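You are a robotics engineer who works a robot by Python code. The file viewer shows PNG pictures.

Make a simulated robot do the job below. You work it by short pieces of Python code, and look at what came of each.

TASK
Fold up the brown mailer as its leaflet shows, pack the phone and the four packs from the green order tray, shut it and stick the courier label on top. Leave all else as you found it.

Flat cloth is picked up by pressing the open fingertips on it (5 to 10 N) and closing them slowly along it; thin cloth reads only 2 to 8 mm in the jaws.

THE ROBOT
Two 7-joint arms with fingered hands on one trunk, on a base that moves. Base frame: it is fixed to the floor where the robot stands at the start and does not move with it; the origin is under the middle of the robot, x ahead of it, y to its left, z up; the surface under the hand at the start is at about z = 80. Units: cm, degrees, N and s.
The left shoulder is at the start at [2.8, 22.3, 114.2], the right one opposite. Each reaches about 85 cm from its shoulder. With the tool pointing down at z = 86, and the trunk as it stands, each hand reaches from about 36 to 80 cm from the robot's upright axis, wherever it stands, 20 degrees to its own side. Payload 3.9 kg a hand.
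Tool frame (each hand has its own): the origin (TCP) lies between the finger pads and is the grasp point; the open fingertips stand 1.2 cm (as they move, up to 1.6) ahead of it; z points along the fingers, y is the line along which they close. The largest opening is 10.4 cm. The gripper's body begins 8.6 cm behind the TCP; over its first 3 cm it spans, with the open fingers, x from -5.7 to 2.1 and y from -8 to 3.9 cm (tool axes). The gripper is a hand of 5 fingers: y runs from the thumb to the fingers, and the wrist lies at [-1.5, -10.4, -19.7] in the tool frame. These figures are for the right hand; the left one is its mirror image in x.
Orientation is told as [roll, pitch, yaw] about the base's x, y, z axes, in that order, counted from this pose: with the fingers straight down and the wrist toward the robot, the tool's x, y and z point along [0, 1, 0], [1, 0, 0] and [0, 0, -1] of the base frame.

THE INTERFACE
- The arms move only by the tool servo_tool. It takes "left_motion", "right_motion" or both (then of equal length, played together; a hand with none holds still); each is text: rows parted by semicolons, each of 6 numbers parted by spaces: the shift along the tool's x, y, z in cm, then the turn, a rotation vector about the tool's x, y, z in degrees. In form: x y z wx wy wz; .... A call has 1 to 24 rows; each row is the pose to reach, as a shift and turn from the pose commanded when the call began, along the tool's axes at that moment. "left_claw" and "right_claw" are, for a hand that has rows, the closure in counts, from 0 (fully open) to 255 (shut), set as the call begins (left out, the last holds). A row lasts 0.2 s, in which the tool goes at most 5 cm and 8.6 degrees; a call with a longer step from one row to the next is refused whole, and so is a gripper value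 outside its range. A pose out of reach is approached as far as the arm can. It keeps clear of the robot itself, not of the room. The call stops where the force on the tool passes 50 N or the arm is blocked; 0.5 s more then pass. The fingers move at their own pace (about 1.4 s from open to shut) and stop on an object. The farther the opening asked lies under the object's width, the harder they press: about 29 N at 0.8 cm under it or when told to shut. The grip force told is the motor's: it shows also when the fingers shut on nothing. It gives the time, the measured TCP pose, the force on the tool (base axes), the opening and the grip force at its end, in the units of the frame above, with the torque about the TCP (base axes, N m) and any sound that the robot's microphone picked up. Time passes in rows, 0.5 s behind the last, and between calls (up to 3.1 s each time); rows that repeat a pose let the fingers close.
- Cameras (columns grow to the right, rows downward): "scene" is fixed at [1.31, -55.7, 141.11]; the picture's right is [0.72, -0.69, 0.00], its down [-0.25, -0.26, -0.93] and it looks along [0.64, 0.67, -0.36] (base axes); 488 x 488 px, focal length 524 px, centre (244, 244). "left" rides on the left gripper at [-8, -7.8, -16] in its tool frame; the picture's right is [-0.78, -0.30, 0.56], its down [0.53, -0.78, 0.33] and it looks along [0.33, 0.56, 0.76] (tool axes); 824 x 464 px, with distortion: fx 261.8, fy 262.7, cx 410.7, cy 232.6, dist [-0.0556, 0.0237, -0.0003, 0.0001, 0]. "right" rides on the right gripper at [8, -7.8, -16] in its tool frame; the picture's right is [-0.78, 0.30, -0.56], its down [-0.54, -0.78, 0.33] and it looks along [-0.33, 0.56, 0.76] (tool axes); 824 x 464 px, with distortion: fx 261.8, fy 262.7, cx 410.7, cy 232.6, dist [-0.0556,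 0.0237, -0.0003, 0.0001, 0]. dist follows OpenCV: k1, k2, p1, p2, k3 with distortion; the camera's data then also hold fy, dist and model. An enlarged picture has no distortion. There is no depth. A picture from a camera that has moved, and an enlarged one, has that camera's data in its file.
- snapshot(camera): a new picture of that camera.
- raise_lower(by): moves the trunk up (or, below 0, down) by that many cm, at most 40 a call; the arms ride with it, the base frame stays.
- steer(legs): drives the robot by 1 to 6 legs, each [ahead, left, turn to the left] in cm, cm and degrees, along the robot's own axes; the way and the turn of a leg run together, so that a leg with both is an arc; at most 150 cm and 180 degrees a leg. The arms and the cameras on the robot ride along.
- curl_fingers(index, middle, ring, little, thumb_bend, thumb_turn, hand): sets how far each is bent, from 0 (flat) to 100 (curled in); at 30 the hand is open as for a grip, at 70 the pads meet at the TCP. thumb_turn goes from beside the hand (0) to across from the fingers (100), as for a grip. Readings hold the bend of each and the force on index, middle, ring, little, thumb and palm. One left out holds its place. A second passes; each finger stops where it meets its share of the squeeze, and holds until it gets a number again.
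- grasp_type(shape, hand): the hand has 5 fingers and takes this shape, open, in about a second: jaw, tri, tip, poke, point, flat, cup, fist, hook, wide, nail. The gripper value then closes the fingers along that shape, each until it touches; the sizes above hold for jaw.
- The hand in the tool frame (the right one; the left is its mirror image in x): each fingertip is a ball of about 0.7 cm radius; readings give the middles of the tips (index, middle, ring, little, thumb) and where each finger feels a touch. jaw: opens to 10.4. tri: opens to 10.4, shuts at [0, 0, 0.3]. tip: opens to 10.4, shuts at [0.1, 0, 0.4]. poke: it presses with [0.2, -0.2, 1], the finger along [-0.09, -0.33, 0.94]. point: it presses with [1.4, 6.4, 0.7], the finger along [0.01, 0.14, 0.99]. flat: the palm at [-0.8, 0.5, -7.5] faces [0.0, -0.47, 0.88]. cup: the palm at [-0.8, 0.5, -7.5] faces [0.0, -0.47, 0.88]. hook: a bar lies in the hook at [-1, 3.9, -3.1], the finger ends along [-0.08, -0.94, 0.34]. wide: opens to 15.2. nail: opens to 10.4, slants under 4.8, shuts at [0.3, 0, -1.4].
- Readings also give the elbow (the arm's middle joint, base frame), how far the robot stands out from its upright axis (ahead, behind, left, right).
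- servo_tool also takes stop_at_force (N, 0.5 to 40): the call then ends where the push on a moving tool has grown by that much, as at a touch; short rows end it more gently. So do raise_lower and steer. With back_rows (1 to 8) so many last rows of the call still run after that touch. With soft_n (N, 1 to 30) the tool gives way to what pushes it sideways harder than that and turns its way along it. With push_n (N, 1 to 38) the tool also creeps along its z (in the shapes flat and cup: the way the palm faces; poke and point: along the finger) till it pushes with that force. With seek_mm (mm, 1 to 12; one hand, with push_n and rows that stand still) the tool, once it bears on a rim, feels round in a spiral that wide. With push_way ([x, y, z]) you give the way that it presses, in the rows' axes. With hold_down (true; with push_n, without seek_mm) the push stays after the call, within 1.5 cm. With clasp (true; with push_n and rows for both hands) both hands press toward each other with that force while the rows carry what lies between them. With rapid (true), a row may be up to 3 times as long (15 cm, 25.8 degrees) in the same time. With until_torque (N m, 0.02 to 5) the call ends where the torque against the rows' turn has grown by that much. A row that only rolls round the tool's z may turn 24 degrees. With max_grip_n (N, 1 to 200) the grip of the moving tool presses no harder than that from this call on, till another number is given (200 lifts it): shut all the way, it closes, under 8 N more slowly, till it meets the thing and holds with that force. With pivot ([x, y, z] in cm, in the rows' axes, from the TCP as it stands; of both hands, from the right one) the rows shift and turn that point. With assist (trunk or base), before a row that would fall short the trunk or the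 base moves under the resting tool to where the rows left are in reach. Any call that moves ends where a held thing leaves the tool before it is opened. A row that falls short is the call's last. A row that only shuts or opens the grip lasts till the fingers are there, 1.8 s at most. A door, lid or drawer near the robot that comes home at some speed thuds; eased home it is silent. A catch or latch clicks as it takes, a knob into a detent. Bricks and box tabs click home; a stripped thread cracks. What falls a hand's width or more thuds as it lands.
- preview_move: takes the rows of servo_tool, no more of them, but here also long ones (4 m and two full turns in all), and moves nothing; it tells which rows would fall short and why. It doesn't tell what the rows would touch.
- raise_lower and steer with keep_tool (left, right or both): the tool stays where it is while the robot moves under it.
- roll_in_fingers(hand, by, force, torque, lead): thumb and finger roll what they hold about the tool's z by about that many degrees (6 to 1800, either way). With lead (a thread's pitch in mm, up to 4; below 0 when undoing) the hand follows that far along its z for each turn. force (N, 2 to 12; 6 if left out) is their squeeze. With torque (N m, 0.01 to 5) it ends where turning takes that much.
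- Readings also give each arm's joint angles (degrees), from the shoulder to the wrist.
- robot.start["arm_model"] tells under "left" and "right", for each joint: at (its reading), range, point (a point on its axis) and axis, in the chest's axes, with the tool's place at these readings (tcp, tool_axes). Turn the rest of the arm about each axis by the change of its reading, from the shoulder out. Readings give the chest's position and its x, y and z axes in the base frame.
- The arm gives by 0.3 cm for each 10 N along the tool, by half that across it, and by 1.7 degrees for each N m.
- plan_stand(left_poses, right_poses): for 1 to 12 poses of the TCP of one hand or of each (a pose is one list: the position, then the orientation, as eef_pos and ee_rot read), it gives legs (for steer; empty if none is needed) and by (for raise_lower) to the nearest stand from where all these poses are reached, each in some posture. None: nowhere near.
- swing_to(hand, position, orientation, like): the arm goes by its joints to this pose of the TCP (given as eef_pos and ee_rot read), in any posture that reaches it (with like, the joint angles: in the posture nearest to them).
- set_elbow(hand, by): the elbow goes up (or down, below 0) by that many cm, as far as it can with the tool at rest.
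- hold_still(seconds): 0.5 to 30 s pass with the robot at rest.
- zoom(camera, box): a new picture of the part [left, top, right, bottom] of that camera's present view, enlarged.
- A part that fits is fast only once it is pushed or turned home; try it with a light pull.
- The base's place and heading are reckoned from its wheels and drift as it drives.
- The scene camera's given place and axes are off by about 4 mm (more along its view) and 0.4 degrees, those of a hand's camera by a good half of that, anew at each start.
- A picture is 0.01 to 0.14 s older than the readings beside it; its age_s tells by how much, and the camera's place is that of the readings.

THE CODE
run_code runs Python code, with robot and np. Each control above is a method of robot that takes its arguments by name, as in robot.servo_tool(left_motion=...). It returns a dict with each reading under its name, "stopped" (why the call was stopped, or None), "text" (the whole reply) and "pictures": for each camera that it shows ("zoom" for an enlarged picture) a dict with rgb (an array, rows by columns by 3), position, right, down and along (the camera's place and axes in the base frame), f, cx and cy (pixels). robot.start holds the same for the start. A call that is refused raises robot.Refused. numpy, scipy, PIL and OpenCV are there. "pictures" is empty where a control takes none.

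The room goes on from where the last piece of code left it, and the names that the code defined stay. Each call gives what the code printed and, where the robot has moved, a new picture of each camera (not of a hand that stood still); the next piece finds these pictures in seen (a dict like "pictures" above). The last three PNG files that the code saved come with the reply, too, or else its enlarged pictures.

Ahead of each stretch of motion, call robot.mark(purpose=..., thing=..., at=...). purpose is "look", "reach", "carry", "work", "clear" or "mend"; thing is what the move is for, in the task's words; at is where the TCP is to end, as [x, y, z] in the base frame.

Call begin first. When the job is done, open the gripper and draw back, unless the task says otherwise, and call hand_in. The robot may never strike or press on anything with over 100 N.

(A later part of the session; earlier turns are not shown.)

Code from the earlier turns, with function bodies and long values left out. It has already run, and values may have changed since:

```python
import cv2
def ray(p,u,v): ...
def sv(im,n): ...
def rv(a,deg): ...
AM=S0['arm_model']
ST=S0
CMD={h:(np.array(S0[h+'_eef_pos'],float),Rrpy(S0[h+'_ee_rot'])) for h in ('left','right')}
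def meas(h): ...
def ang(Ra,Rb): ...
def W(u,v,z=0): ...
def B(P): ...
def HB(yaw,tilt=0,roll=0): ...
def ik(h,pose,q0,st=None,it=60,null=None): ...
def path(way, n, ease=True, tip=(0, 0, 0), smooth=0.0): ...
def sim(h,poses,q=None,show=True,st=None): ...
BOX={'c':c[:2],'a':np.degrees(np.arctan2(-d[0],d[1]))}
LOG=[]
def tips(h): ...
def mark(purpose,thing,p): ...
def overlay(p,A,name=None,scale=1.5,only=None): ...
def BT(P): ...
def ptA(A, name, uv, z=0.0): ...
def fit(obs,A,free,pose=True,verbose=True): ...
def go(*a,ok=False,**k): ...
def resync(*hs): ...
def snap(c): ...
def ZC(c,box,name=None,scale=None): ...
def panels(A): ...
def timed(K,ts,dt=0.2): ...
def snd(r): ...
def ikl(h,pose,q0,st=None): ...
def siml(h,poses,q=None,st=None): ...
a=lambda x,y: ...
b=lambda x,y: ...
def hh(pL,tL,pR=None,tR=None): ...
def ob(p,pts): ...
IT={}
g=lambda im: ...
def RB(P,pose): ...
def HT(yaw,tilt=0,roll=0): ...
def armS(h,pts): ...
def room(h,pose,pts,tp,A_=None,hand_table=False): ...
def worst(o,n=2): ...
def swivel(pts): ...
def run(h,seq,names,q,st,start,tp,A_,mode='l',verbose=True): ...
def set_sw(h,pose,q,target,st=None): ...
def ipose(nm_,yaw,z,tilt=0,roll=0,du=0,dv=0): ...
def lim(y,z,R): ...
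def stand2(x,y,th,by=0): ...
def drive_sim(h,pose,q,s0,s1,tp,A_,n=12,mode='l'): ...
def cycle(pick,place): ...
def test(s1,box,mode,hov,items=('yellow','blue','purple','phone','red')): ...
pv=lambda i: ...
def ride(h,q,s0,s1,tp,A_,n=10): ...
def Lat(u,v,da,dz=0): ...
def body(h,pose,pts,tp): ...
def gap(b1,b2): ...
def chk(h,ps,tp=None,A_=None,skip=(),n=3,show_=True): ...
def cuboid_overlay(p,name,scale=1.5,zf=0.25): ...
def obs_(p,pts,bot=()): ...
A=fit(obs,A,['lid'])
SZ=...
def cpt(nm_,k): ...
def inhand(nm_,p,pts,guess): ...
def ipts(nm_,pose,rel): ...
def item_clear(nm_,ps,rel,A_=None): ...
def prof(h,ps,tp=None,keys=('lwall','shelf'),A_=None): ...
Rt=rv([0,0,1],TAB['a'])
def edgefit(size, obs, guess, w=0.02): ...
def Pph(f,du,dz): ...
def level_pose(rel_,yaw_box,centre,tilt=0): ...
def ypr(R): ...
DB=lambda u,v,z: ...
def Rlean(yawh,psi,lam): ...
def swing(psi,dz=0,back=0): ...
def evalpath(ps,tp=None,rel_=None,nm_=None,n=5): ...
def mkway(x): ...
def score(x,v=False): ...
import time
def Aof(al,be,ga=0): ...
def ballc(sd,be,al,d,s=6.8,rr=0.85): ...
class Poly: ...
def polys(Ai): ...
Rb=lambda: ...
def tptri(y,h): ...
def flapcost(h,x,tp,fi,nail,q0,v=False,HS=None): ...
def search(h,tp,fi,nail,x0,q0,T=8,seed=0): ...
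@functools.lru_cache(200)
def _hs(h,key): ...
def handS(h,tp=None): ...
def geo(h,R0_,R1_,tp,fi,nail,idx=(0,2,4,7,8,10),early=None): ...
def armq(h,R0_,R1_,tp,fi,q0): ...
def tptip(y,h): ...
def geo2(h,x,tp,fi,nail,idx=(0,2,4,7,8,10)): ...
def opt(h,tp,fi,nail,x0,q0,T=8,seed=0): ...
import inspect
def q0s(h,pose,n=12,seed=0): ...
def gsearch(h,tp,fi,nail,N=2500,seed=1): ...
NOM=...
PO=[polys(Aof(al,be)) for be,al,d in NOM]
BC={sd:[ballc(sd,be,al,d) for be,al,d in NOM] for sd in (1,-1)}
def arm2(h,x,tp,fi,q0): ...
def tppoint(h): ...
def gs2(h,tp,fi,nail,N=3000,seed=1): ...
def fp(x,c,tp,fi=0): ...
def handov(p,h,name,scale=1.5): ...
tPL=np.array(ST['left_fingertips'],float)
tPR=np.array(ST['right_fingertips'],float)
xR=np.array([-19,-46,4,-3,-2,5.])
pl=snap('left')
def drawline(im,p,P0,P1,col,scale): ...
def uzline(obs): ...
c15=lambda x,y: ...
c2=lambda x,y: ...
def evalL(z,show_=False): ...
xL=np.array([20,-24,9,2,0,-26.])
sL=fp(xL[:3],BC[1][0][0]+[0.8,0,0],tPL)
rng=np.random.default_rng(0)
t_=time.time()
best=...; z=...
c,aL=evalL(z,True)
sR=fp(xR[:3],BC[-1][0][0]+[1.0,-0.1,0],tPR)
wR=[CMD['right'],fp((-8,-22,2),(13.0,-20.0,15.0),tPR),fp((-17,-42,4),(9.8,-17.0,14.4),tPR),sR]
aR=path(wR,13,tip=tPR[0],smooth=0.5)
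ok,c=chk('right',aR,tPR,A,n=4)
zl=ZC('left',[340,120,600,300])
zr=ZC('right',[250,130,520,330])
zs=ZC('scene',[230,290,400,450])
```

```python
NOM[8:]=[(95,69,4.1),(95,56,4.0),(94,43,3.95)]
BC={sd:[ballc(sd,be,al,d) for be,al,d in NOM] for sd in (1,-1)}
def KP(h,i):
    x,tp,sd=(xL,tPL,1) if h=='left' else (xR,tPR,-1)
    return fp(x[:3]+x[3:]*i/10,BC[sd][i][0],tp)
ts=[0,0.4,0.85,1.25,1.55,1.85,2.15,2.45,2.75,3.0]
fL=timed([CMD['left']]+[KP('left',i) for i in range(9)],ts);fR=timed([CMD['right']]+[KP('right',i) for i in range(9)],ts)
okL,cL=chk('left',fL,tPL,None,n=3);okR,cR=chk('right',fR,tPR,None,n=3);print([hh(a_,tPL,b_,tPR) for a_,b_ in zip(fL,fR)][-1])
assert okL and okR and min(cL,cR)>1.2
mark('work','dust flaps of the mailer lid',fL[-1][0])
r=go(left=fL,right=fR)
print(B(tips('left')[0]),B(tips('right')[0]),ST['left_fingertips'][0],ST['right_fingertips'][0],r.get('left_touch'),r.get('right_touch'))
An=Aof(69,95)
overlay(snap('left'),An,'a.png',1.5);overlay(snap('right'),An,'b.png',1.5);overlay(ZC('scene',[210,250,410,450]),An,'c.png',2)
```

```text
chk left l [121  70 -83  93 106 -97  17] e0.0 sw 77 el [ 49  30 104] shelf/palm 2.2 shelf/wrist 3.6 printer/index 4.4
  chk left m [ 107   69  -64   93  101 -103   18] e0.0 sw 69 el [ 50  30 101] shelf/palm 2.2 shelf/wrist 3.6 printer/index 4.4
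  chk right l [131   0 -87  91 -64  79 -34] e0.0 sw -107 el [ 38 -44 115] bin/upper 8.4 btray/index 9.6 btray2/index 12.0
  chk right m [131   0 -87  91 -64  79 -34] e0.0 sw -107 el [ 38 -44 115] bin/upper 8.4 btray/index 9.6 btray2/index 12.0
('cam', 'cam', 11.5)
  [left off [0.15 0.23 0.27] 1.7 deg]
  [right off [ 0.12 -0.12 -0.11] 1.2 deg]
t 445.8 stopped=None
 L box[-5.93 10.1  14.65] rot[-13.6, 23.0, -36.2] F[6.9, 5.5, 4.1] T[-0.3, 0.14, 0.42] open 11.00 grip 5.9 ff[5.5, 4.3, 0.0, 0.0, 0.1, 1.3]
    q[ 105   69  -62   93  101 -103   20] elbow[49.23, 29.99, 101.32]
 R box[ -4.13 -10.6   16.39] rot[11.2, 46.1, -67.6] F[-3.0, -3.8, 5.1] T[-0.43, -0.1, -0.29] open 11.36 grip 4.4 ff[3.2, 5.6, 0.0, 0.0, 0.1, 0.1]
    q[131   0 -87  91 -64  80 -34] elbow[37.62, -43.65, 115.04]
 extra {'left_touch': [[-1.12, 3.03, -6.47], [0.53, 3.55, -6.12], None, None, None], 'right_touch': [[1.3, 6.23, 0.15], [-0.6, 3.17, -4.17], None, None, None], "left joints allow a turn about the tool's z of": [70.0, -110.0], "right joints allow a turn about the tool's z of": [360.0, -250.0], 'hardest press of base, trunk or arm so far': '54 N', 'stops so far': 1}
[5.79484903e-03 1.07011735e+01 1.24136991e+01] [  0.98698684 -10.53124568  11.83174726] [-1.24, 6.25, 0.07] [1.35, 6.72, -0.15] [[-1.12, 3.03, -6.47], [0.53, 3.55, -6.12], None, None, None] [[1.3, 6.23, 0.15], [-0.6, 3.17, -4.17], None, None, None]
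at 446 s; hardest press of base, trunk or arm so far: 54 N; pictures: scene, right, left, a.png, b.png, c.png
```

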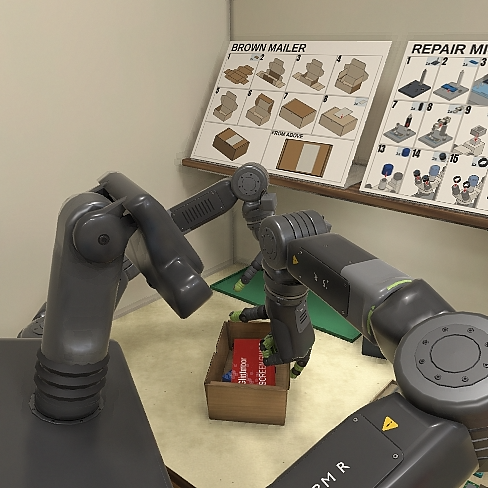

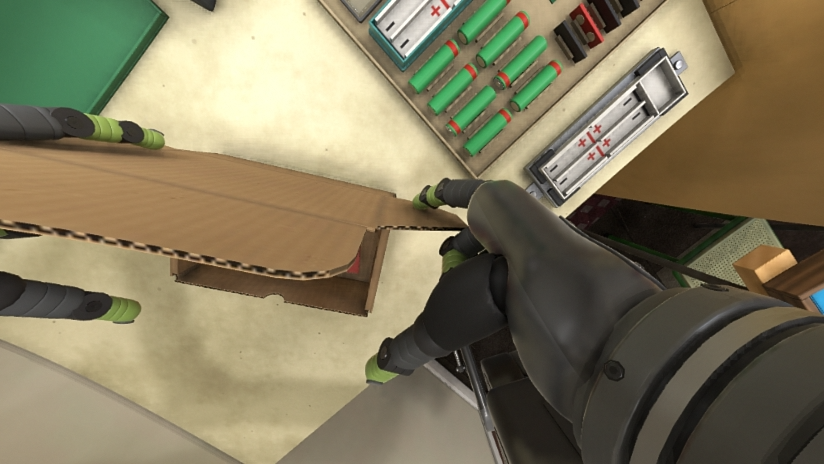

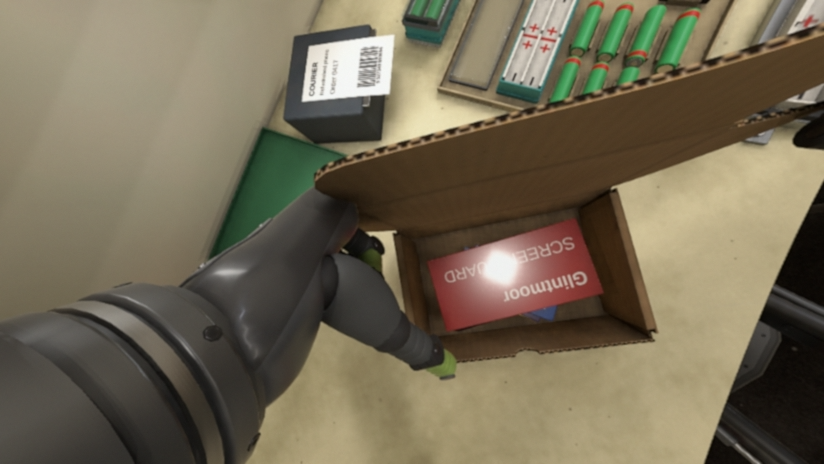

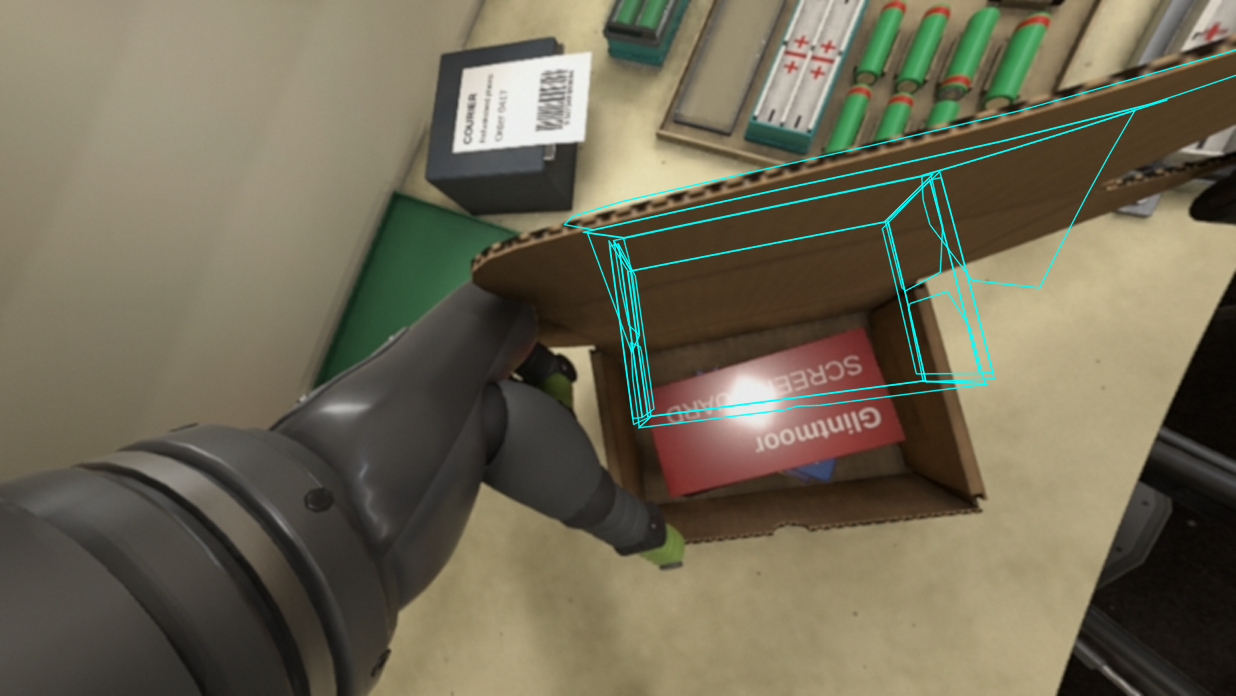

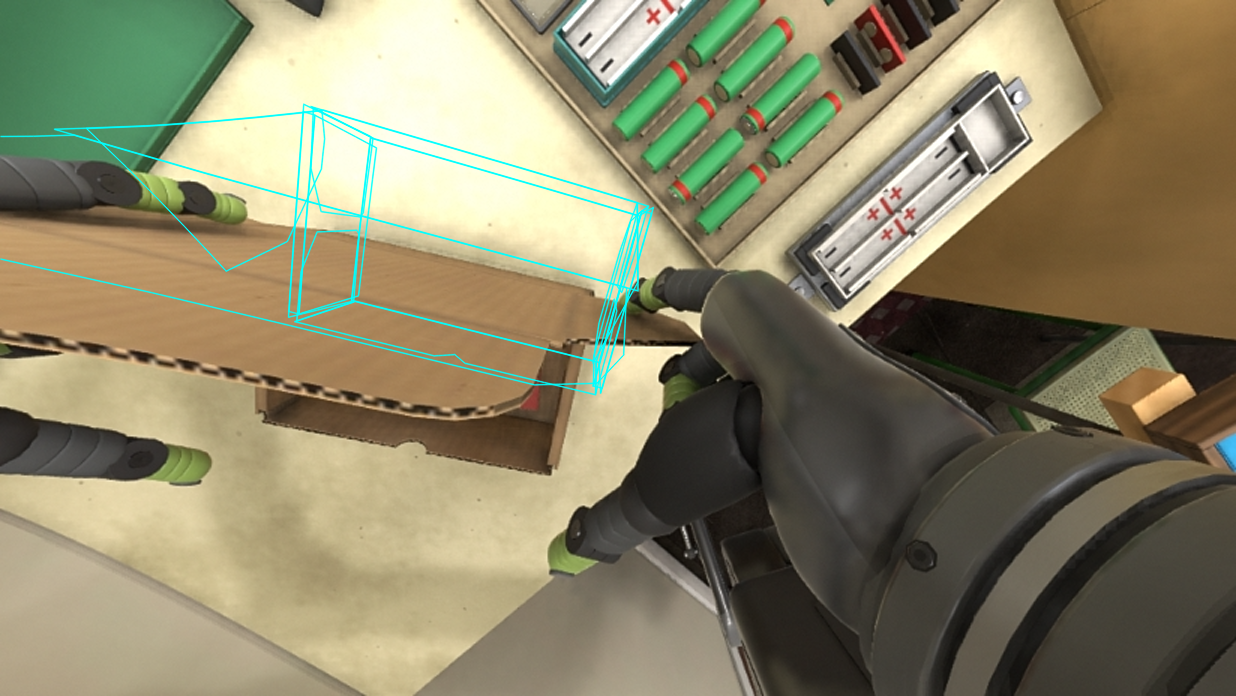

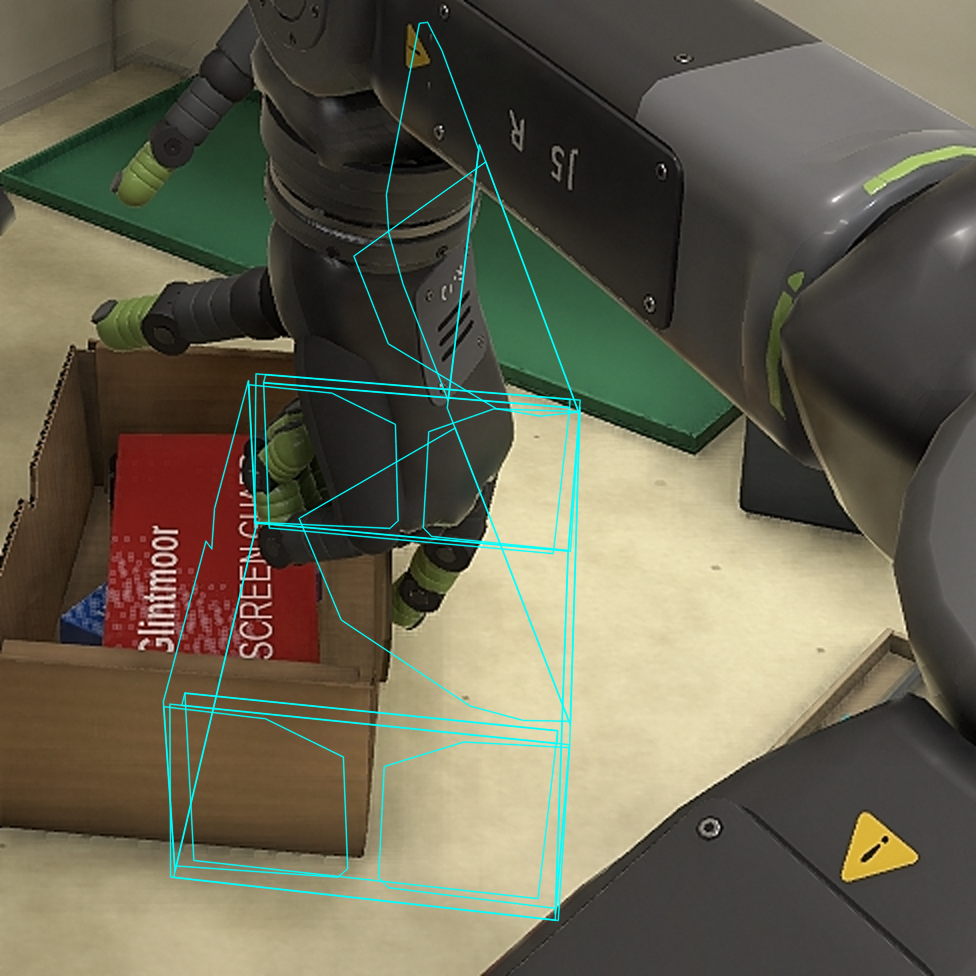

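```python
zl=ZC('left',[300,100,680,380]);zr=ZC('right',[60,110,520,340]);zs=ZC('scene',[195,290,335,430])
for p,n,s in ((zl,'a.png',1.5),(zr,'b.png',1.5),(zs,'c.png',2)): sv(cv2.resize(np.ascontiguousarray(p['rgb']),None,fx=s,fy=s,interpolation=cv2.INTER_CUBIC),n)
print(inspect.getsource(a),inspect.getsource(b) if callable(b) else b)
```

```text
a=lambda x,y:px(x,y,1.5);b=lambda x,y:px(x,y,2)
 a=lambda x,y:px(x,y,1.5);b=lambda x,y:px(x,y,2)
at 446 s; hardest press of base, trunk or arm so far: 54 N; pictures: a.png, b.png, c.png
```

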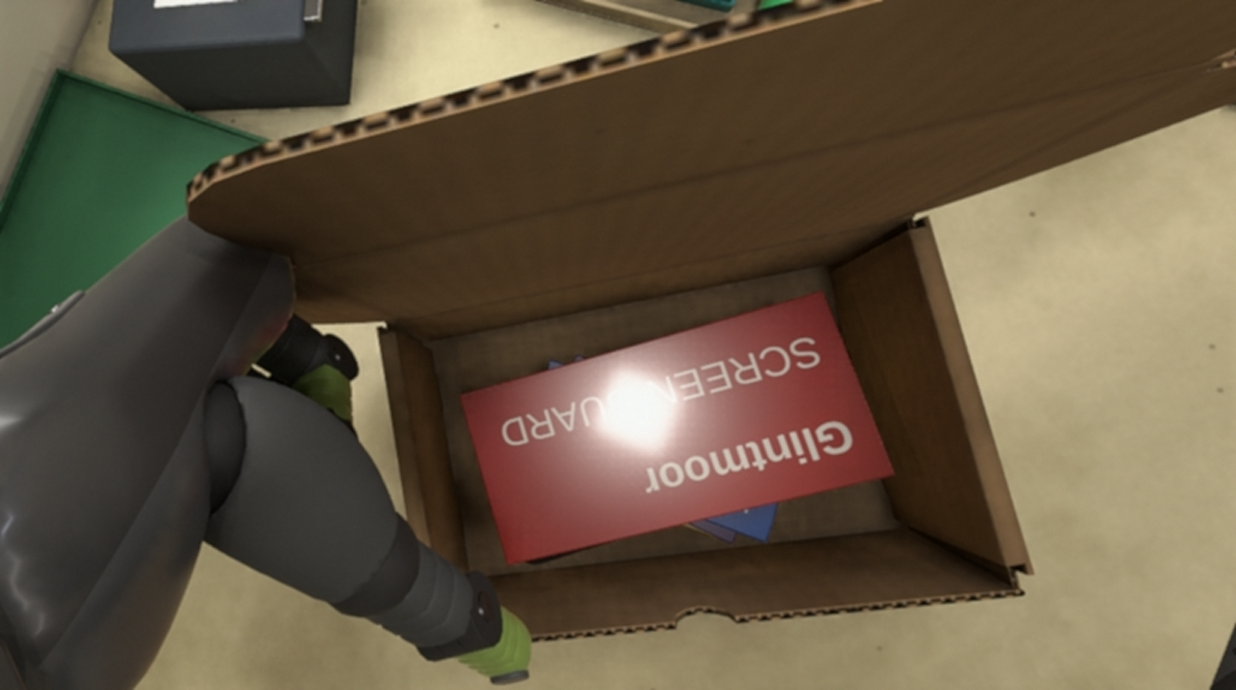

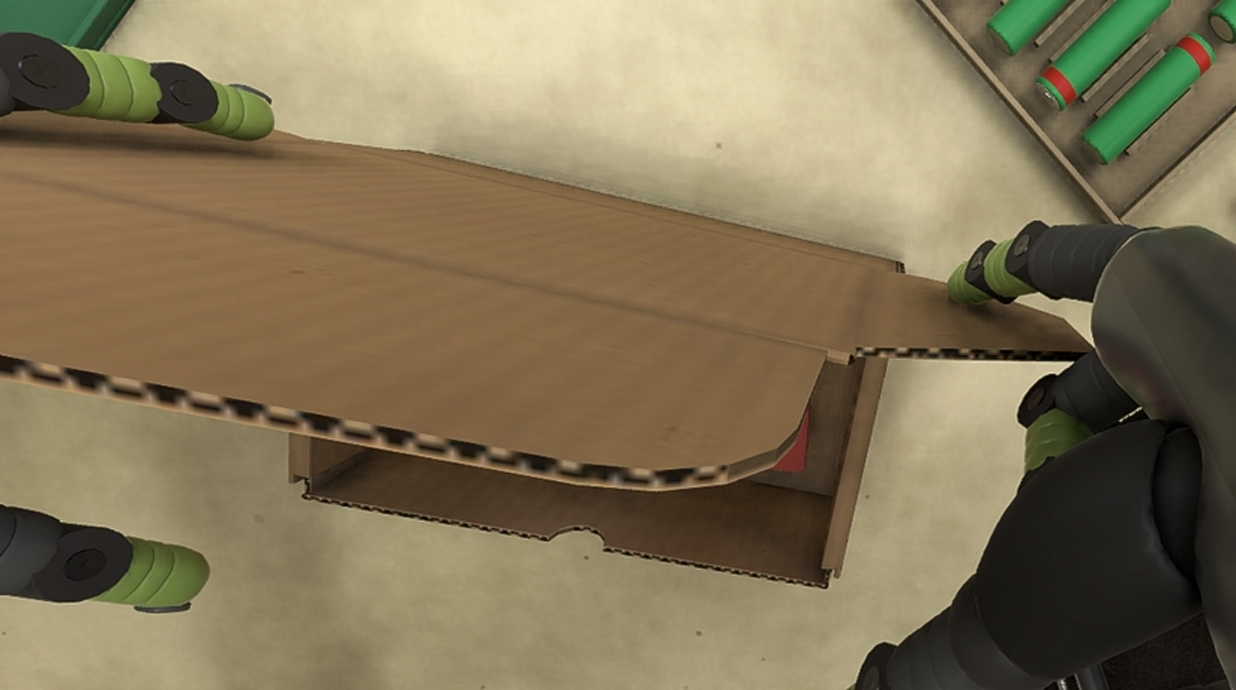

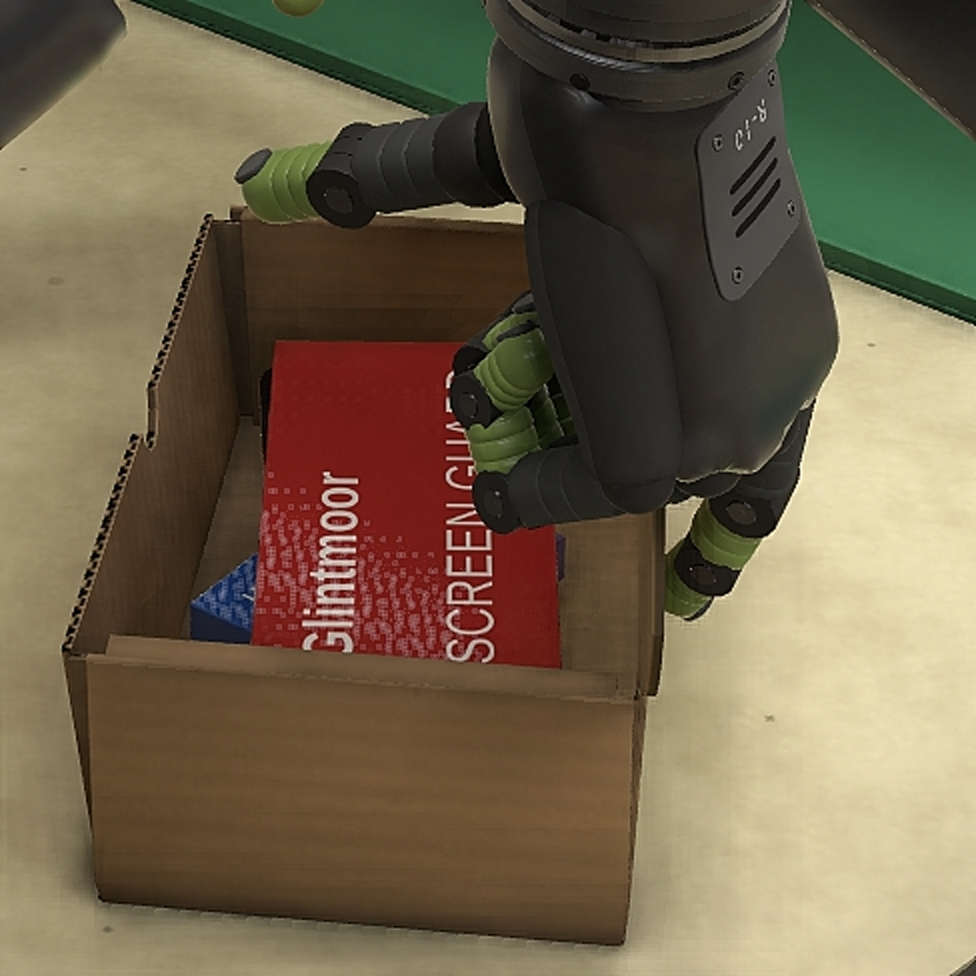

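```python
P0=panels({})
for k in ('F','SL','SR','rL','rR','lid','tuck','dR','dL','B'): print(k,P0[k][:,:2].round(2).tolist())
BOXprev=dict(BOX)
```

```text
F [[-6.45, -10.5], [-13.45, -10.5], [-13.45, -1.07], [-12.4, 0.0], [-13.45, 1.07], [-13.45, 10.5], [-6.45, 10.5]]
SL [[-6.55, 10.8], [-6.55, 17.95], [6.55, 17.95], [6.55, 10.8]]
SR [[-6.55, -10.8], [-6.55, -17.95], [6.55, -17.95], [6.55, -10.8]]
rL [[-6.15, 17.95], [-6.15, 18.6], [6.15, 18.6], [6.15, 17.95]]
rR [[-6.15, -17.95], [-6.15, -18.6], [6.15, -18.6], [6.15, -17.95]]
lid [[13.55, -9.72], [25.9, -9.72], [25.9, 9.72], [13.55, 9.72]]
tuck [[25.9, -9.27], [30.2, -9.27], [31.7, -8.6], [32.3, -7.1], [32.3, 7.1], [31.7, 8.6], [30.2, 9.27], [25.9, 9.27]]
dR [[13.7, -9.72], [14.0, -11.2], [14.87, -12.75], [18.95, -15.85], [23.0, -15.85], [25.15, -9.72]]
dL [[13.7, 9.72], [14.0, 11.2], [14.87, 12.75], [18.95, 15.85], [23.0, 15.85], [25.15, 9.72]]
B [[6.45, -10.5], [13.45, -10.5], [13.45, 10.5], [6.45, 10.5]]
at 446 s; hardest press of base, trunk or arm so far: 54 N; pictures: none, as the robot has not moved
```

```python
obs=[(zl,'F',(-13.45,-10.5),a(1020,588)),(zl,'F',(-13.45,1.07),a(676,622)),(zl,'F',(-13.45,-1.07),a(737,615)),
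(zl,'SR',(6.55,-17.95),a(923,218)),(zl,'SR',(-6.55,-17.95),a(1027,570)),(zl,'SL',(6.55,17.95),a(382,327)),
(zr,'F',(-13.45,-10.5),a(827,583)),(zr,'F',(-13.45,10.5),a(304,493)),(zr,'F',(-13.45,1.07),a(550,535)),(zr,'F',(-13.45,-1.07),a(604,547)),
(zs,'SR',(-6.55,-10.8),b(100,897)),(zs,'SR',(6.55,-10.8),b(625,940)),(zs,'SR',(-6.55,-17.95),b(87,655)),(zs,'SR',(6.55,-17.95),b(636,697)),(zs,'F',(-13.45,10.5),b(213,215)),(zs,'F',(-13.45,-10.5),b(70,650)),
(zr,'tuck',(32.3,-7.1),a(655,490)),(zr,'tuck',(31.7,-8.6),a(728,483)),(zr,'dR',(25.15,-9.72),a(855,357)),(zr,'lid',(25.9,-9.72),a(848,364)),(zr,'dR',(23,-15.85),a(1098,360)),
(zl,'tuck',(32.3,7.1),a(268,154)),(zl,'tuck',(31.7,8.6),a(196,197)),(zl,'dR',(25.15,-9.72),a(1212,70))]
BOX['c']=BOXprev['c']+DB(-6.6,0.5,0)[:2]
A2=fit(obs,A,['F','B','lid','tuck','dR'])
print('shift in old box frame',(np.array([[np.cos(np.radians(BOXprev['a'])),np.sin(np.radians(BOXprev['a']))],[-np.sin(np.radians(BOXprev['a'])),np.cos(np.radians(BOXprev['a']))]])@(BOX['c']-BOXprev['c'])).round(2))
overlay(zl,A2,'a.png',1.5);overlay(zr,A2,'b.png',1.5);overlay(zs,A2,'c.png',2)
print(B(tips('left')).round(2),B(tips('right')).round(2))
print('forces box',Rb().T@np.array(ST['left_contact_force']),Rb().T@np.array(ST['right_contact_force']))
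for h in ('left','right'):
    p,R=meas(h);print(h,[B(p+R@np.array(t)).round(1) for t in ST[h+'_touch'] if t])
```

```text
box at [  8.44 -11.34] turn -57.1 {'F': np.float64(84.0), 'B': np.float64(90.0), 'lid': np.float64(1.2), 'tuck': np.float64(1.4), 'dR': np.float64(-5.3)} res [0.32 0.14 0.1  0.46 0.39 0.31 0.1  0.28 0.16 0.29 0.18 0.03 0.08 0.07
 0.19 0.2  0.91 0.08 0.13 0.09 0.06 0.13 0.07 0.23]
shift in old box frame [-6.98  1.97]
[[ 7.27  8.5  12.41]
 [ 1.96 10.76 19.88]
 [ 1.53 12.18 20.08]
 [ 1.16 13.46 20.23]
 [-4.15  6.58 16.96]] [[  7.55 -12.76  11.83]
 [  5.23 -15.54  20.71]
 [  4.68 -17.13  21.07]
 [  4.52 -18.28  20.97]
 [ -1.72 -11.5   20.75]]
forces box [-0.06573869  8.82358648  4.1       ] [ 1.13665541 -4.70616771  5.1       ]
left [array([ 6.4, 10. , 19.5]), array([ 6.1, 11.5, 18.6])]
right [array([  7. , -12.6,  12. ]), array([  6.9, -15.4,  16.9])]
at 446 s; hardest press of base, trunk or arm so far: 54 N; pictures: a.png, b.png, c.png
```

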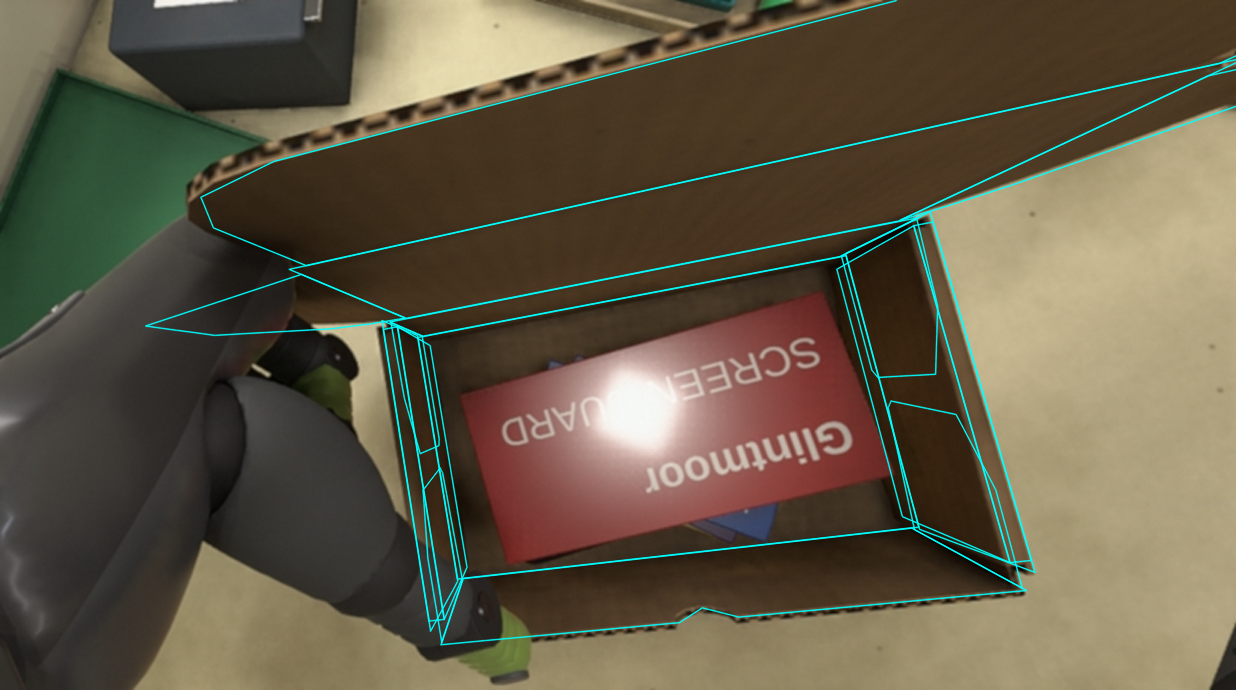

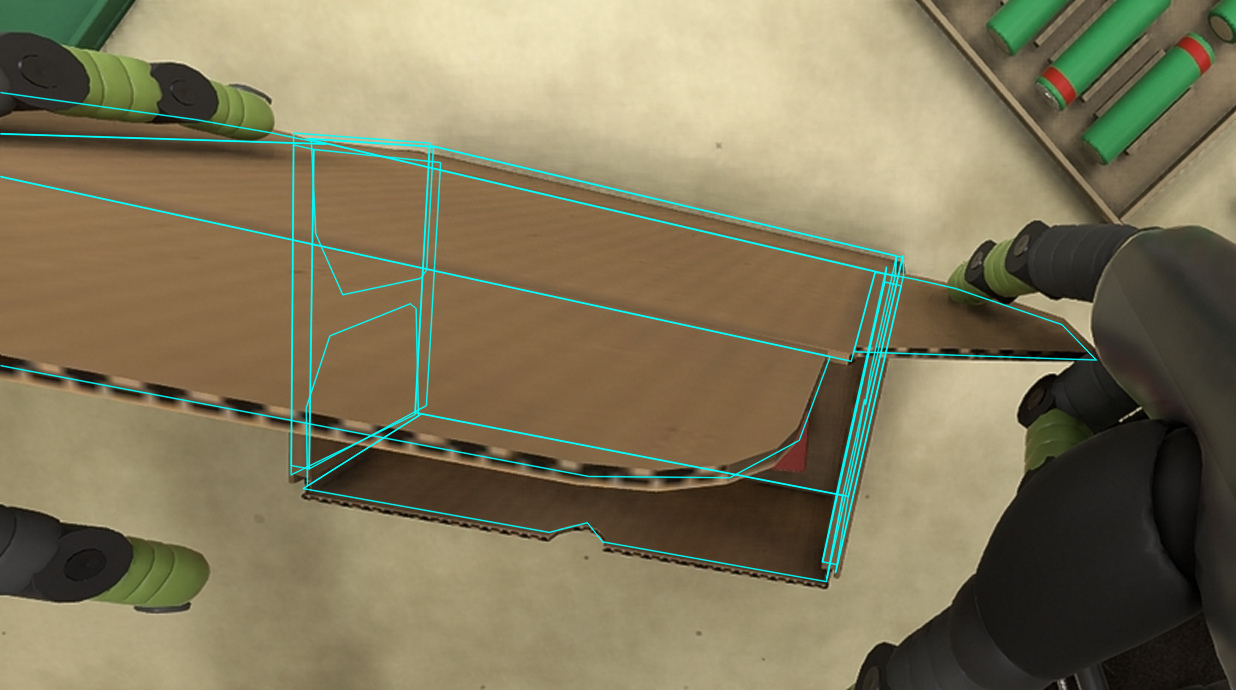

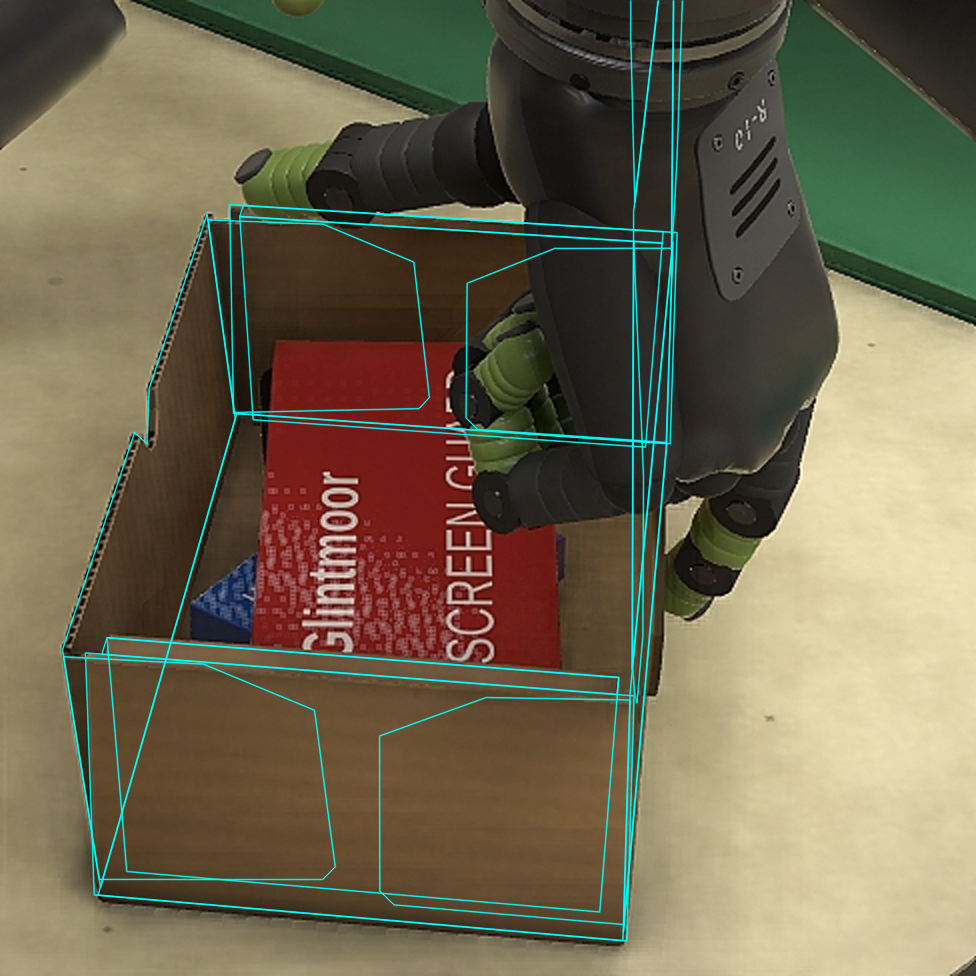

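```python
for i,l in enumerate(LOG):
    s=''
    for h in ('left','right'):
        if h+'_mean force' in l and np.linalg.norm(l[h+'_mean force'])>0.25:
            s+=' %s T%s F%s op%.1f g%.0f'%(h[0].upper(),BT(np.array(l[h+'_eef_pos'])).round(1),(Rt.T@np.array(l[h+'_mean force'])).round(2),l[h+'_opening'],l[h+'_grip_force'])
    if s: print(i,l['t'],s)
print(len(LOG)); print(IT if len(str(IT))<600 else list(IT),SZ)
```

```text
8 17.0  L T[-3.4  4.2  1.7] F[-2.11  2.27 17.27] op0.6 g0 R T[ 21.6 -14.1   6.2] F[ 1.66 -2.02  3.49] op10.3 g0
15 27.8  L T[3.  2.  1.1] F[-1.46 -1.94 10.86] op10.4 g5
25 48.6  L T[-1.5  1.  -0.5] F[3.23 0.47 7.64] op15.2 g0 R T[-10.   -4.4  11.1] F[-4.25 -1.46 -1.32] op10.2 g0
26 49.9  L T[-1.4  1.  -0.6] F[ 2.39  1.31 17.81] op15.2 g0 R T[-10.1  -4.4  11.1] F[-3.04 -0.21 -1.51] op10.1 g0
33 63.8  L T[ 0.9  1.  -0.7] F[-2.63  2.94 22.05] op15.2 g0 R T[-6.2 -4.3 10.3] F[-3.4  -0.07  2.48] op10.3 g0
34 65.8  L T[ 0.9  1.  -0.6] F[-2.15  2.79 22.27] op15.2 g0 R T[-6.2 -4.2 10.5] F[-1.87  0.04  4.61] op10.4 g0
35 68.8  L T[ 1.1  0.9 -0.6] F[-2.18  2.71 22.07] op15.2 g0 R T[-6.2 -4.3 10.4] F[-2.43 -0.2   4.19] op10.1 g0
37 77.0  L T[-10.5   3.9   5. ] F[-0.3   0.23 -0.12] op9.2 g0
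38 80.7  R T[ 11.1 -19.    7.5] F[0.27 0.16 0.03] op10.3 g0
44 96.4  L T[-14.9   1.9  -0. ] F[-4.560e+00  1.000e-02  2.342e+01] op15.2 g0 R T[  7.2 -11.7   8.2] F[ 0.62  0.1  -5.43] op4.8 g2
64 154.2  L T[-5.5  2.9 24.3] F[ 0.18 -0.16  0.15] op6.3 g0 R T[-5.2 -8.9  4.4] F[-1.46  0.4   4.72] op1.8 g24
66 157.9  L T[-5.5  2.9 24.3] F[ 0.25 -0.01  0.25] op6.3 g0
67 159.5  L T[-5.7  3.  24.3] F[ 0.45  0.01 -0.21] op6.4 g0 R T[-4.8 -8.3  2.6] F[ 0.63  0.26 19.53] op1.2 g29
85 209.6  L T[-1.8  9.2  7.8] F[-0.34  0.01 -0.32] op11.0 g0 R T[ -5.2 -16.4   4.1] F[-1.86 -3.05 13.75] op0.0 g29
89 221.9  L T[ 1.  -3.6  3.3] F[0.49 1.54 1.03] op0.9 g28 R T[ -5.3 -16.4   4.1] F[-1.41 -3.21 20.  ] op0.0 g29
90 223.5  L T[ 1.1 -3.4  3.1] F[-0.77  4.91 20.46] op0.7 g29 R T[ -5.3 -16.4   4.1] F[ 1.3  -2.83 18.88] op0.0 g29
106 268.9  L T[39.8 24.2  1.6] F[-0.24  0.32  1.62] op9.2 g14 R T[ -3.4 -42.2  13.8] F[ 0.32 -0.09 -0.01] op4.2 g0
114 288.6  L T[36.4  2.1  1.6] F[0.18 0.46 1.38] op11.0 g0
118 296.5  L T[36.3  0.9  1.4] F[-0.13 -0.09  1.21] op10.5 g14
126 316.7  L T[41.9 16.7  1.6] F[0.99 0.05 3.89] op6.3 g18 R T[ -3.4 -42.3  13.8] F[ 0.33 -0.03 -0.02] op4.2 g0
132 327.7  L T[38.  17.1  1.5] F[0.01 0.5  3.8 ] op6.5 g15 R T[ -3.4 -42.3  13.8] F[-0.22  0.05  0.23] op4.2 g0
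151 372.0  L T[42.   4.9  1.6] F[-1.12  0.56  4.29] op6.4 g5
154 375.8  L T[42.1  4.9  1.5] F[ 2.39 -0.73 12.02] op8.2 g0
156 378.2  L T[42.3  4.8  1.3] F[ 0.59 -0.02 10.91] op7.3 g4
160 387.2  L T[40.4  8.5  1.5] F[1.15 0.02 6.35] op7.3 g3 R T[ -3.3 -42.4  13.8] F[-0.27  0.13 -0.2 ] op4.2 g0
163 395.0  L T[42.4  9.   3.1] F[-0.2  -0.02  0.15] op4.7 g0
164 396.4  R T[ -3.3 -42.4  13.8] F[-0.    0.17 -0.19] op4.2 g0
176 420.1  L T[34.3 -5.7  1.6] F[1.38 0.83 3.35] op7.5 g9
183 437.2  L T[19.7 -8.6 20.9] F[-0.05 -0.21  0.17] op10.6 g0
187
{'red': array([36.  , -8.9 , 28.2 ,  7.75, 15.95,  1.1 ]), 'tray': array([41.18065577,  2.57083111,  0.10109253, 17.04951014, 41.31932731,
        0.95      ])} {'yellow': (8.77, 5.75, 0.66), 'purple': (9.55, 5.15, 1.27), 'blue': (4.54, 10.86, 1.13), 'red': (7.75, 15.95, 0.37), 'phone': (14.6, 7.15, 0.8)}
at 446 s; hardest press of base, trunk or arm so far: 54 N; pictures: none, as the robot has not moved
```

```python
A=dict(A2);A['dL']=0
STH=[l for l in LOG if 'chest position' in l and abs(l['chest position'][2]-113.9)<0.6 and abs(l['chest position'][0]-9.9)<1.0][-1]
def stz(dz):
    if dz==0: return ST
    return {**ST,'chest position':(np.array(STH['chest position'])+[0,0,dz-13]).tolist(),'chest axes':STH['chest axes']}
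print(STH['chest position'],STH['robot x, y, heading'],ST['robot x, y, heading'])
tTL=tptip(0.72,'left');tTR=tptip(0.72,'right')
def flapframe(sd,be,al=90):
    # rotation (box frame) of the flap from its flat upright attitude
    return rv([0,1,0],-(90-al))@rv([0,0,1],sd*be)
def pinchpose(sd,be,psi,tilt,roll,d=5.4,s=8.0,al=90):
    Ai={**Aof(al,be),'B':90,'lid':90-al};P=ptA(Ai,'dL' if sd>0 else 'dR',(13.55+s,sd*(9.72+d)),-0.07);R=HB(psi,tilt,roll)
    return (W(*P)-R@np.array([0,0,0.3]),R)
def reach(h,p,st,n=5):
    rg=np.array(AM[h]['range']);best=None;rng=np.random.default_rng(0)
    for k in range(n):
        q=np.array(ST[h+'_joint angles'],float)
        if k: q=np.clip(q+rng.normal(size=7)*[25,15,25,15,30,20,60],rg[:,0]+5,rg[:,1]-5)
        q,e,pts=ik(h,p,q,st,it=30)
        if e<0.1:
            q,e,pts=ikl(h,p,q,st);mg=np.minimum(q-rg[:,0],rg[:,1]-q).min()
            o=room(h,p,pts,tTL if h=='left' else tTR);w=np.array(st['chest axes'])@(pts[5]-np.array(st['chest position']));o['chest']=max(w[0]-25,abs(w[1])-24)
            sc=min(mg/4,min(o.values()))
            if best is None or sc>best[0]: best=(sc,q.round().astype(int),round(mg),worst(o,1))
    return best
for dz in (0,13,23):
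    st=stz(dz);print('trunk +',dz)
    for be in (0,30,60,90):
        print(' R be',be,[(ro,)+(lambda b_:(b_[2],b_[3]) if b_ else ('x',))(reach('right',pinchpose(-1,be,-be,0,ro),st,3)) for ro in (-20,0,20,40)])
    for be in (0,30,60,90):
        print(' L be',be,[(ro,)+(lambda b_:(b_[2],b_[3]) if b_ else ('x',))(reach('left',pinchpose(1,be,be,0,ro),st,3)) for ro in (20,0,-20,-40)])
```

```text
[9.99, -10.76, 113.75] [10.91, -11.38, -21.2] [10.92, -11.38, -21.2]
trunk + 0
 R be 0 [(-20, 'x'), (0, 5, 'chest -3.7'), (20, 10, 'chest -6.7'), (40, 10, 'chest -8.6')]
 R be 30 [(-20, 'x'), (0, 'x'), (20, 0, 'chest -3.0'), (40, 1, 'chest -5.8')]
 R be 60 [(-20, 'x'), (0, 'x'), (20, 'x'), (40, 'x')]
 R be 90 [(-20, 'x'), (0, 'x'), (20, 'x'), (40, 'x')]
 L be 0 [(20, 34, 'shelf/palm 5.3'), (0, 32, 'shelf/wrist 3.2'), (-20, 26, 'shelf/wrist -2.5'), (-40, 18, 'shelf/wrist -3.9')]
 L be 30 [(20, 21, 'lwall/elbow 6.0'), (0, 28, 'lwall/elbow 4.2'), (-20, 38, 'lwall/elbow 2.5'), (-40, 46, 'lwall/elbow 1.2')]
 L be 60 [(20, 10, 'shelf/palm 8.1'), (0, 21, 'lwall/elbow 3.8'), (-20, 29, 'lwall/elbow 0.4'), (-40, 28, 'lwall/elbow -2.5')]
 L be 90 [(20, 6, 'shelf/cam 9.5'), (0, 5, 'chest 7.1'), (-20, 10, 'lwall/elbow 3.0'), (-40, 9, 'lwall/elbow -1.6')]
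trunk + 13
 R be 0 [(-20, 'x'), (0, 6, 'chest 5.2'), (20, 13, 'chest 1.9'), (40, 5, 'chest -0.8')]
 R be 30 [(-20, 'x'), (0, 'x'), (20, 0, 'chest 0.8'), (40, 0, 'chest -4.0')]
 R be 60 [(-20, 'x'), (0, 'x'), (20, 'x'), (40, 'x')]
 R be 90 [(-20, 'x'), (0, 'x'), (20, 'x'), (40, 'x')]
 L be 0 [(20, 45, 'lwall/elbow 4.0'), (0, 52, 'shelf/wrist 3.2'), (-20, 41, 'shelf/wrist -2.5'), (-40, 25, 'shelf/wrist -3.9')]
 L be 30 [(20, 37, 'lwall/elbow 4.9'), (0, 44, 'lwall/elbow 2.6'), (-20, 53, 'lwall/elbow 1.3'), (-40, 41, 'lwall/elbow 1.1')]
 L be 60 [(20, 25, 'shelf/palm 8.1'), (0, 32, 'lwall/elbow 3.2'), (-20, 32, 'lwall/elbow -0.9'), (-40, 34, 'lwall/elbow -3.2')]
 L be 90 [(20, 10, 'shelf/cam 9.5'), (0, 19, 'lwall/elbow 7.1'), (-20, 21, 'lwall/elbow 1.7'), (-40, 15, 'lwall/elbow -2.2')]
trunk + 23
 R be 0 [(-20, 'x'), (0, 3, 'chest 5.9'), (20, 9, 'chest 2.6'), (40, 6, 'chest -0.1')]
 R be 30 [(-20, 'x'), (0, 'x'), (20, 0, 'chest 1.5'), (40, 0, 'chest -3.3')]
 R be 60 [(-20, 'x'), (0, 'x'), (20, 'x'), (40, 'x')]
 R be 90 [(-20, 'x'), (0, 'x'), (20, 'x'), (40, 'x')]
 L be 0 [(20, 41, 'lwall/elbow 4.6'), (0, 63, 'shelf/wrist 3.2'), (-20, 46, 'shelf/wrist -2.5'), (-40, 20, 'shelf/wrist -3.9')]
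 L be 30 [(20, 36, 'lwall/elbow 5.7'), (0, 39, 'lwall/elbow 3.1'), (-20, 43, 'lwall/elbow 2.1'), (-40, 17, 'lwall/elbow 2.5')]
 L be 60 [(20, 33, 'shelf/palm 8.1'), (0, 35, 'lwall/elbow 3.9'), (-20, 35, 'lwall/elbow -0.0'), (-40, 33, 'lwall/elbow -1.8')]
 L be 90 [(20, 17, 'shelf/cam 9.5'), (0, 29, 'lwall/elbow 8.1'), (-20, 24, 'lwall/elbow 2.8'), (-40, 20, 'lwall/elbow -0.5')]
at 446 s; hardest press of base, trunk or arm so far: 54 N; pictures: none, as the robot has not moved
```

```python
A.update(B=90,lid=0,tuck=0,dL=0,dR=0,F=84)
def Aof2(al,bl,br,ga=0): return {**A,'lid':90-al+(90-A['B']),'dL':bl,'dR':br,'tuck':ga}
def Lp(be,al,phi,d=4.4,s=8.3,lead=0):
    P=ptA(Aof2(al,be,0),'dL',(13.55+s,9.72+d),-0.07);Q=Rb()
    R=Q@flapframe(1,be+lead,al)@Q.T@HB(0,0,phi)
    return (W(*P)-R@np.array([-0.1,0,0.35]),R)
STG=[(20,0,90),(25,14,90),(35,30,90),(48,45,90),(62,60,90),(78,78,90),(94,95,90),(94,95,75),(93,95,60),(92,94,42)]
for phi in (5,-5,-15,-25):
    K=[Lp(bl,al,phi) for bl,br,al in STG];As=[Aof2(al,bl,br) for bl,br,al in STG]
    print('phi',phi)
    pre_=path([CMD['left'],K[0]],6)
    for mode in 'lm':
        oo=(siml('left',pre_+K) if mode=='l' else sim('left',pre_+K,show=False))[6:]
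        o={}
        for p,x,Ai in zip(K,oo,As):
            for kk,v in room('left',p,x[2],tTL,Ai).items():
                if not(kk.startswith('dL') and kk.split('/')[1] in('index','thumb')): o[kk]=min(o.get(kk,99),v)
        print('  ',mode,'e%.1f'%max(x[1] for x in oo),oo[6][0].round().astype(int),oo[-1][0].round().astype(int),worst(o,5))
    print('   wrists',[B(p+R@np.array([1.5,-10.4,-19.7])).round(0).tolist() for p,R in K[::3]])
```

```text
phi 5
   l e0.0 [ 144   59 -111  110   78 -113  101] [ 146  108 -116  141   52  -76  111] lwall/elbow -3.2 tuck/palm 1.2 IL/index 1.6 SL/index 1.6 F/ringM 2.5
   m e0.0 [ 140   60 -105  110   77 -115  101] [ 136  107 -108  141   52  -73  113] lwall/elbow -3.6 tuck/palm 1.2 IL/index 1.6 SL/index 1.6 F/ringM 2.5
   wrists [[-5.0, 10.0, 36.0], [-4.0, 5.0, 36.0], [3.0, -1.0, 36.0], [-17.0, -1.0, 23.0]]
phi -5
   l e0.0 [ 132   66  -93  116   72 -114  104] [ 125  113 -104  143   44  -59  121] lwall/elbow -4.5 IL/index 1.6 SL/index 1.6 F/ringM 1.7 tuck/palm 3.0
   m e0.0 [ 128   66  -89  116   71 -115  104] [ 119  113 -100  143   43  -57  123] lwall/elbow -4.6 IL/index 1.6 SL/index 1.6 F/ringM 1.7 tuck/palm 3.0
   wrists [[-6.0, 13.0, 35.0], [-6.0, 7.0, 35.0], [-1.0, -1.0, 35.0], [-19.0, -1.0, 21.0]]
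phi -15
   l e0.0 [ 111   71  -68  122   65 -113  106] [103 116 -96 144  24 -41 144] lwall/elbow -5.0 F/ringM 0.9 SL/ringM 0.9 IL/ringM 1.2 lid/index 3.4
   m e0.0 [ 106   70  -63  122   64 -115  105] [ 98 116 -92 144  22 -40 147] lwall/elbow -5.0 F/ringM 0.9 SL/ringM 0.9 IL/ringM 1.2 lid/index 3.4
   wrists [[-7.0, 17.0, 35.0], [-9.0, 9.0, 35.0], [-4.0, -1.0, 35.0], [-21.0, -1.0, 18.0]]
phi -25
   l e0.0 [ 103   77  -61  128   63 -105  110] [ 109  118 -109  143    3  -35  161] lwall/elbow -5.1 F/ringM 0.0 SL/ringM 0.2 IL/ringM 0.5 shelf/wrist 3.0
   m e0.0 [ 102   77  -59  128   63 -105  110] [ 105  118 -106  143    1  -35  165] lwall/elbow -5.1 F/ringM 0.0 SL/ringM 0.2 IL/ringM 0.5 shelf/wrist 3.0
   wrists [[-8.0, 20.0, 33.0], [-11.0, 12.0, 33.0], [-7.0, -2.0, 33.0], [-22.0, -1.0, 14.0]]
at 446 s; hardest press of base, trunk or arm so far: 54 N; pictures: none, as the robot has not moved
```

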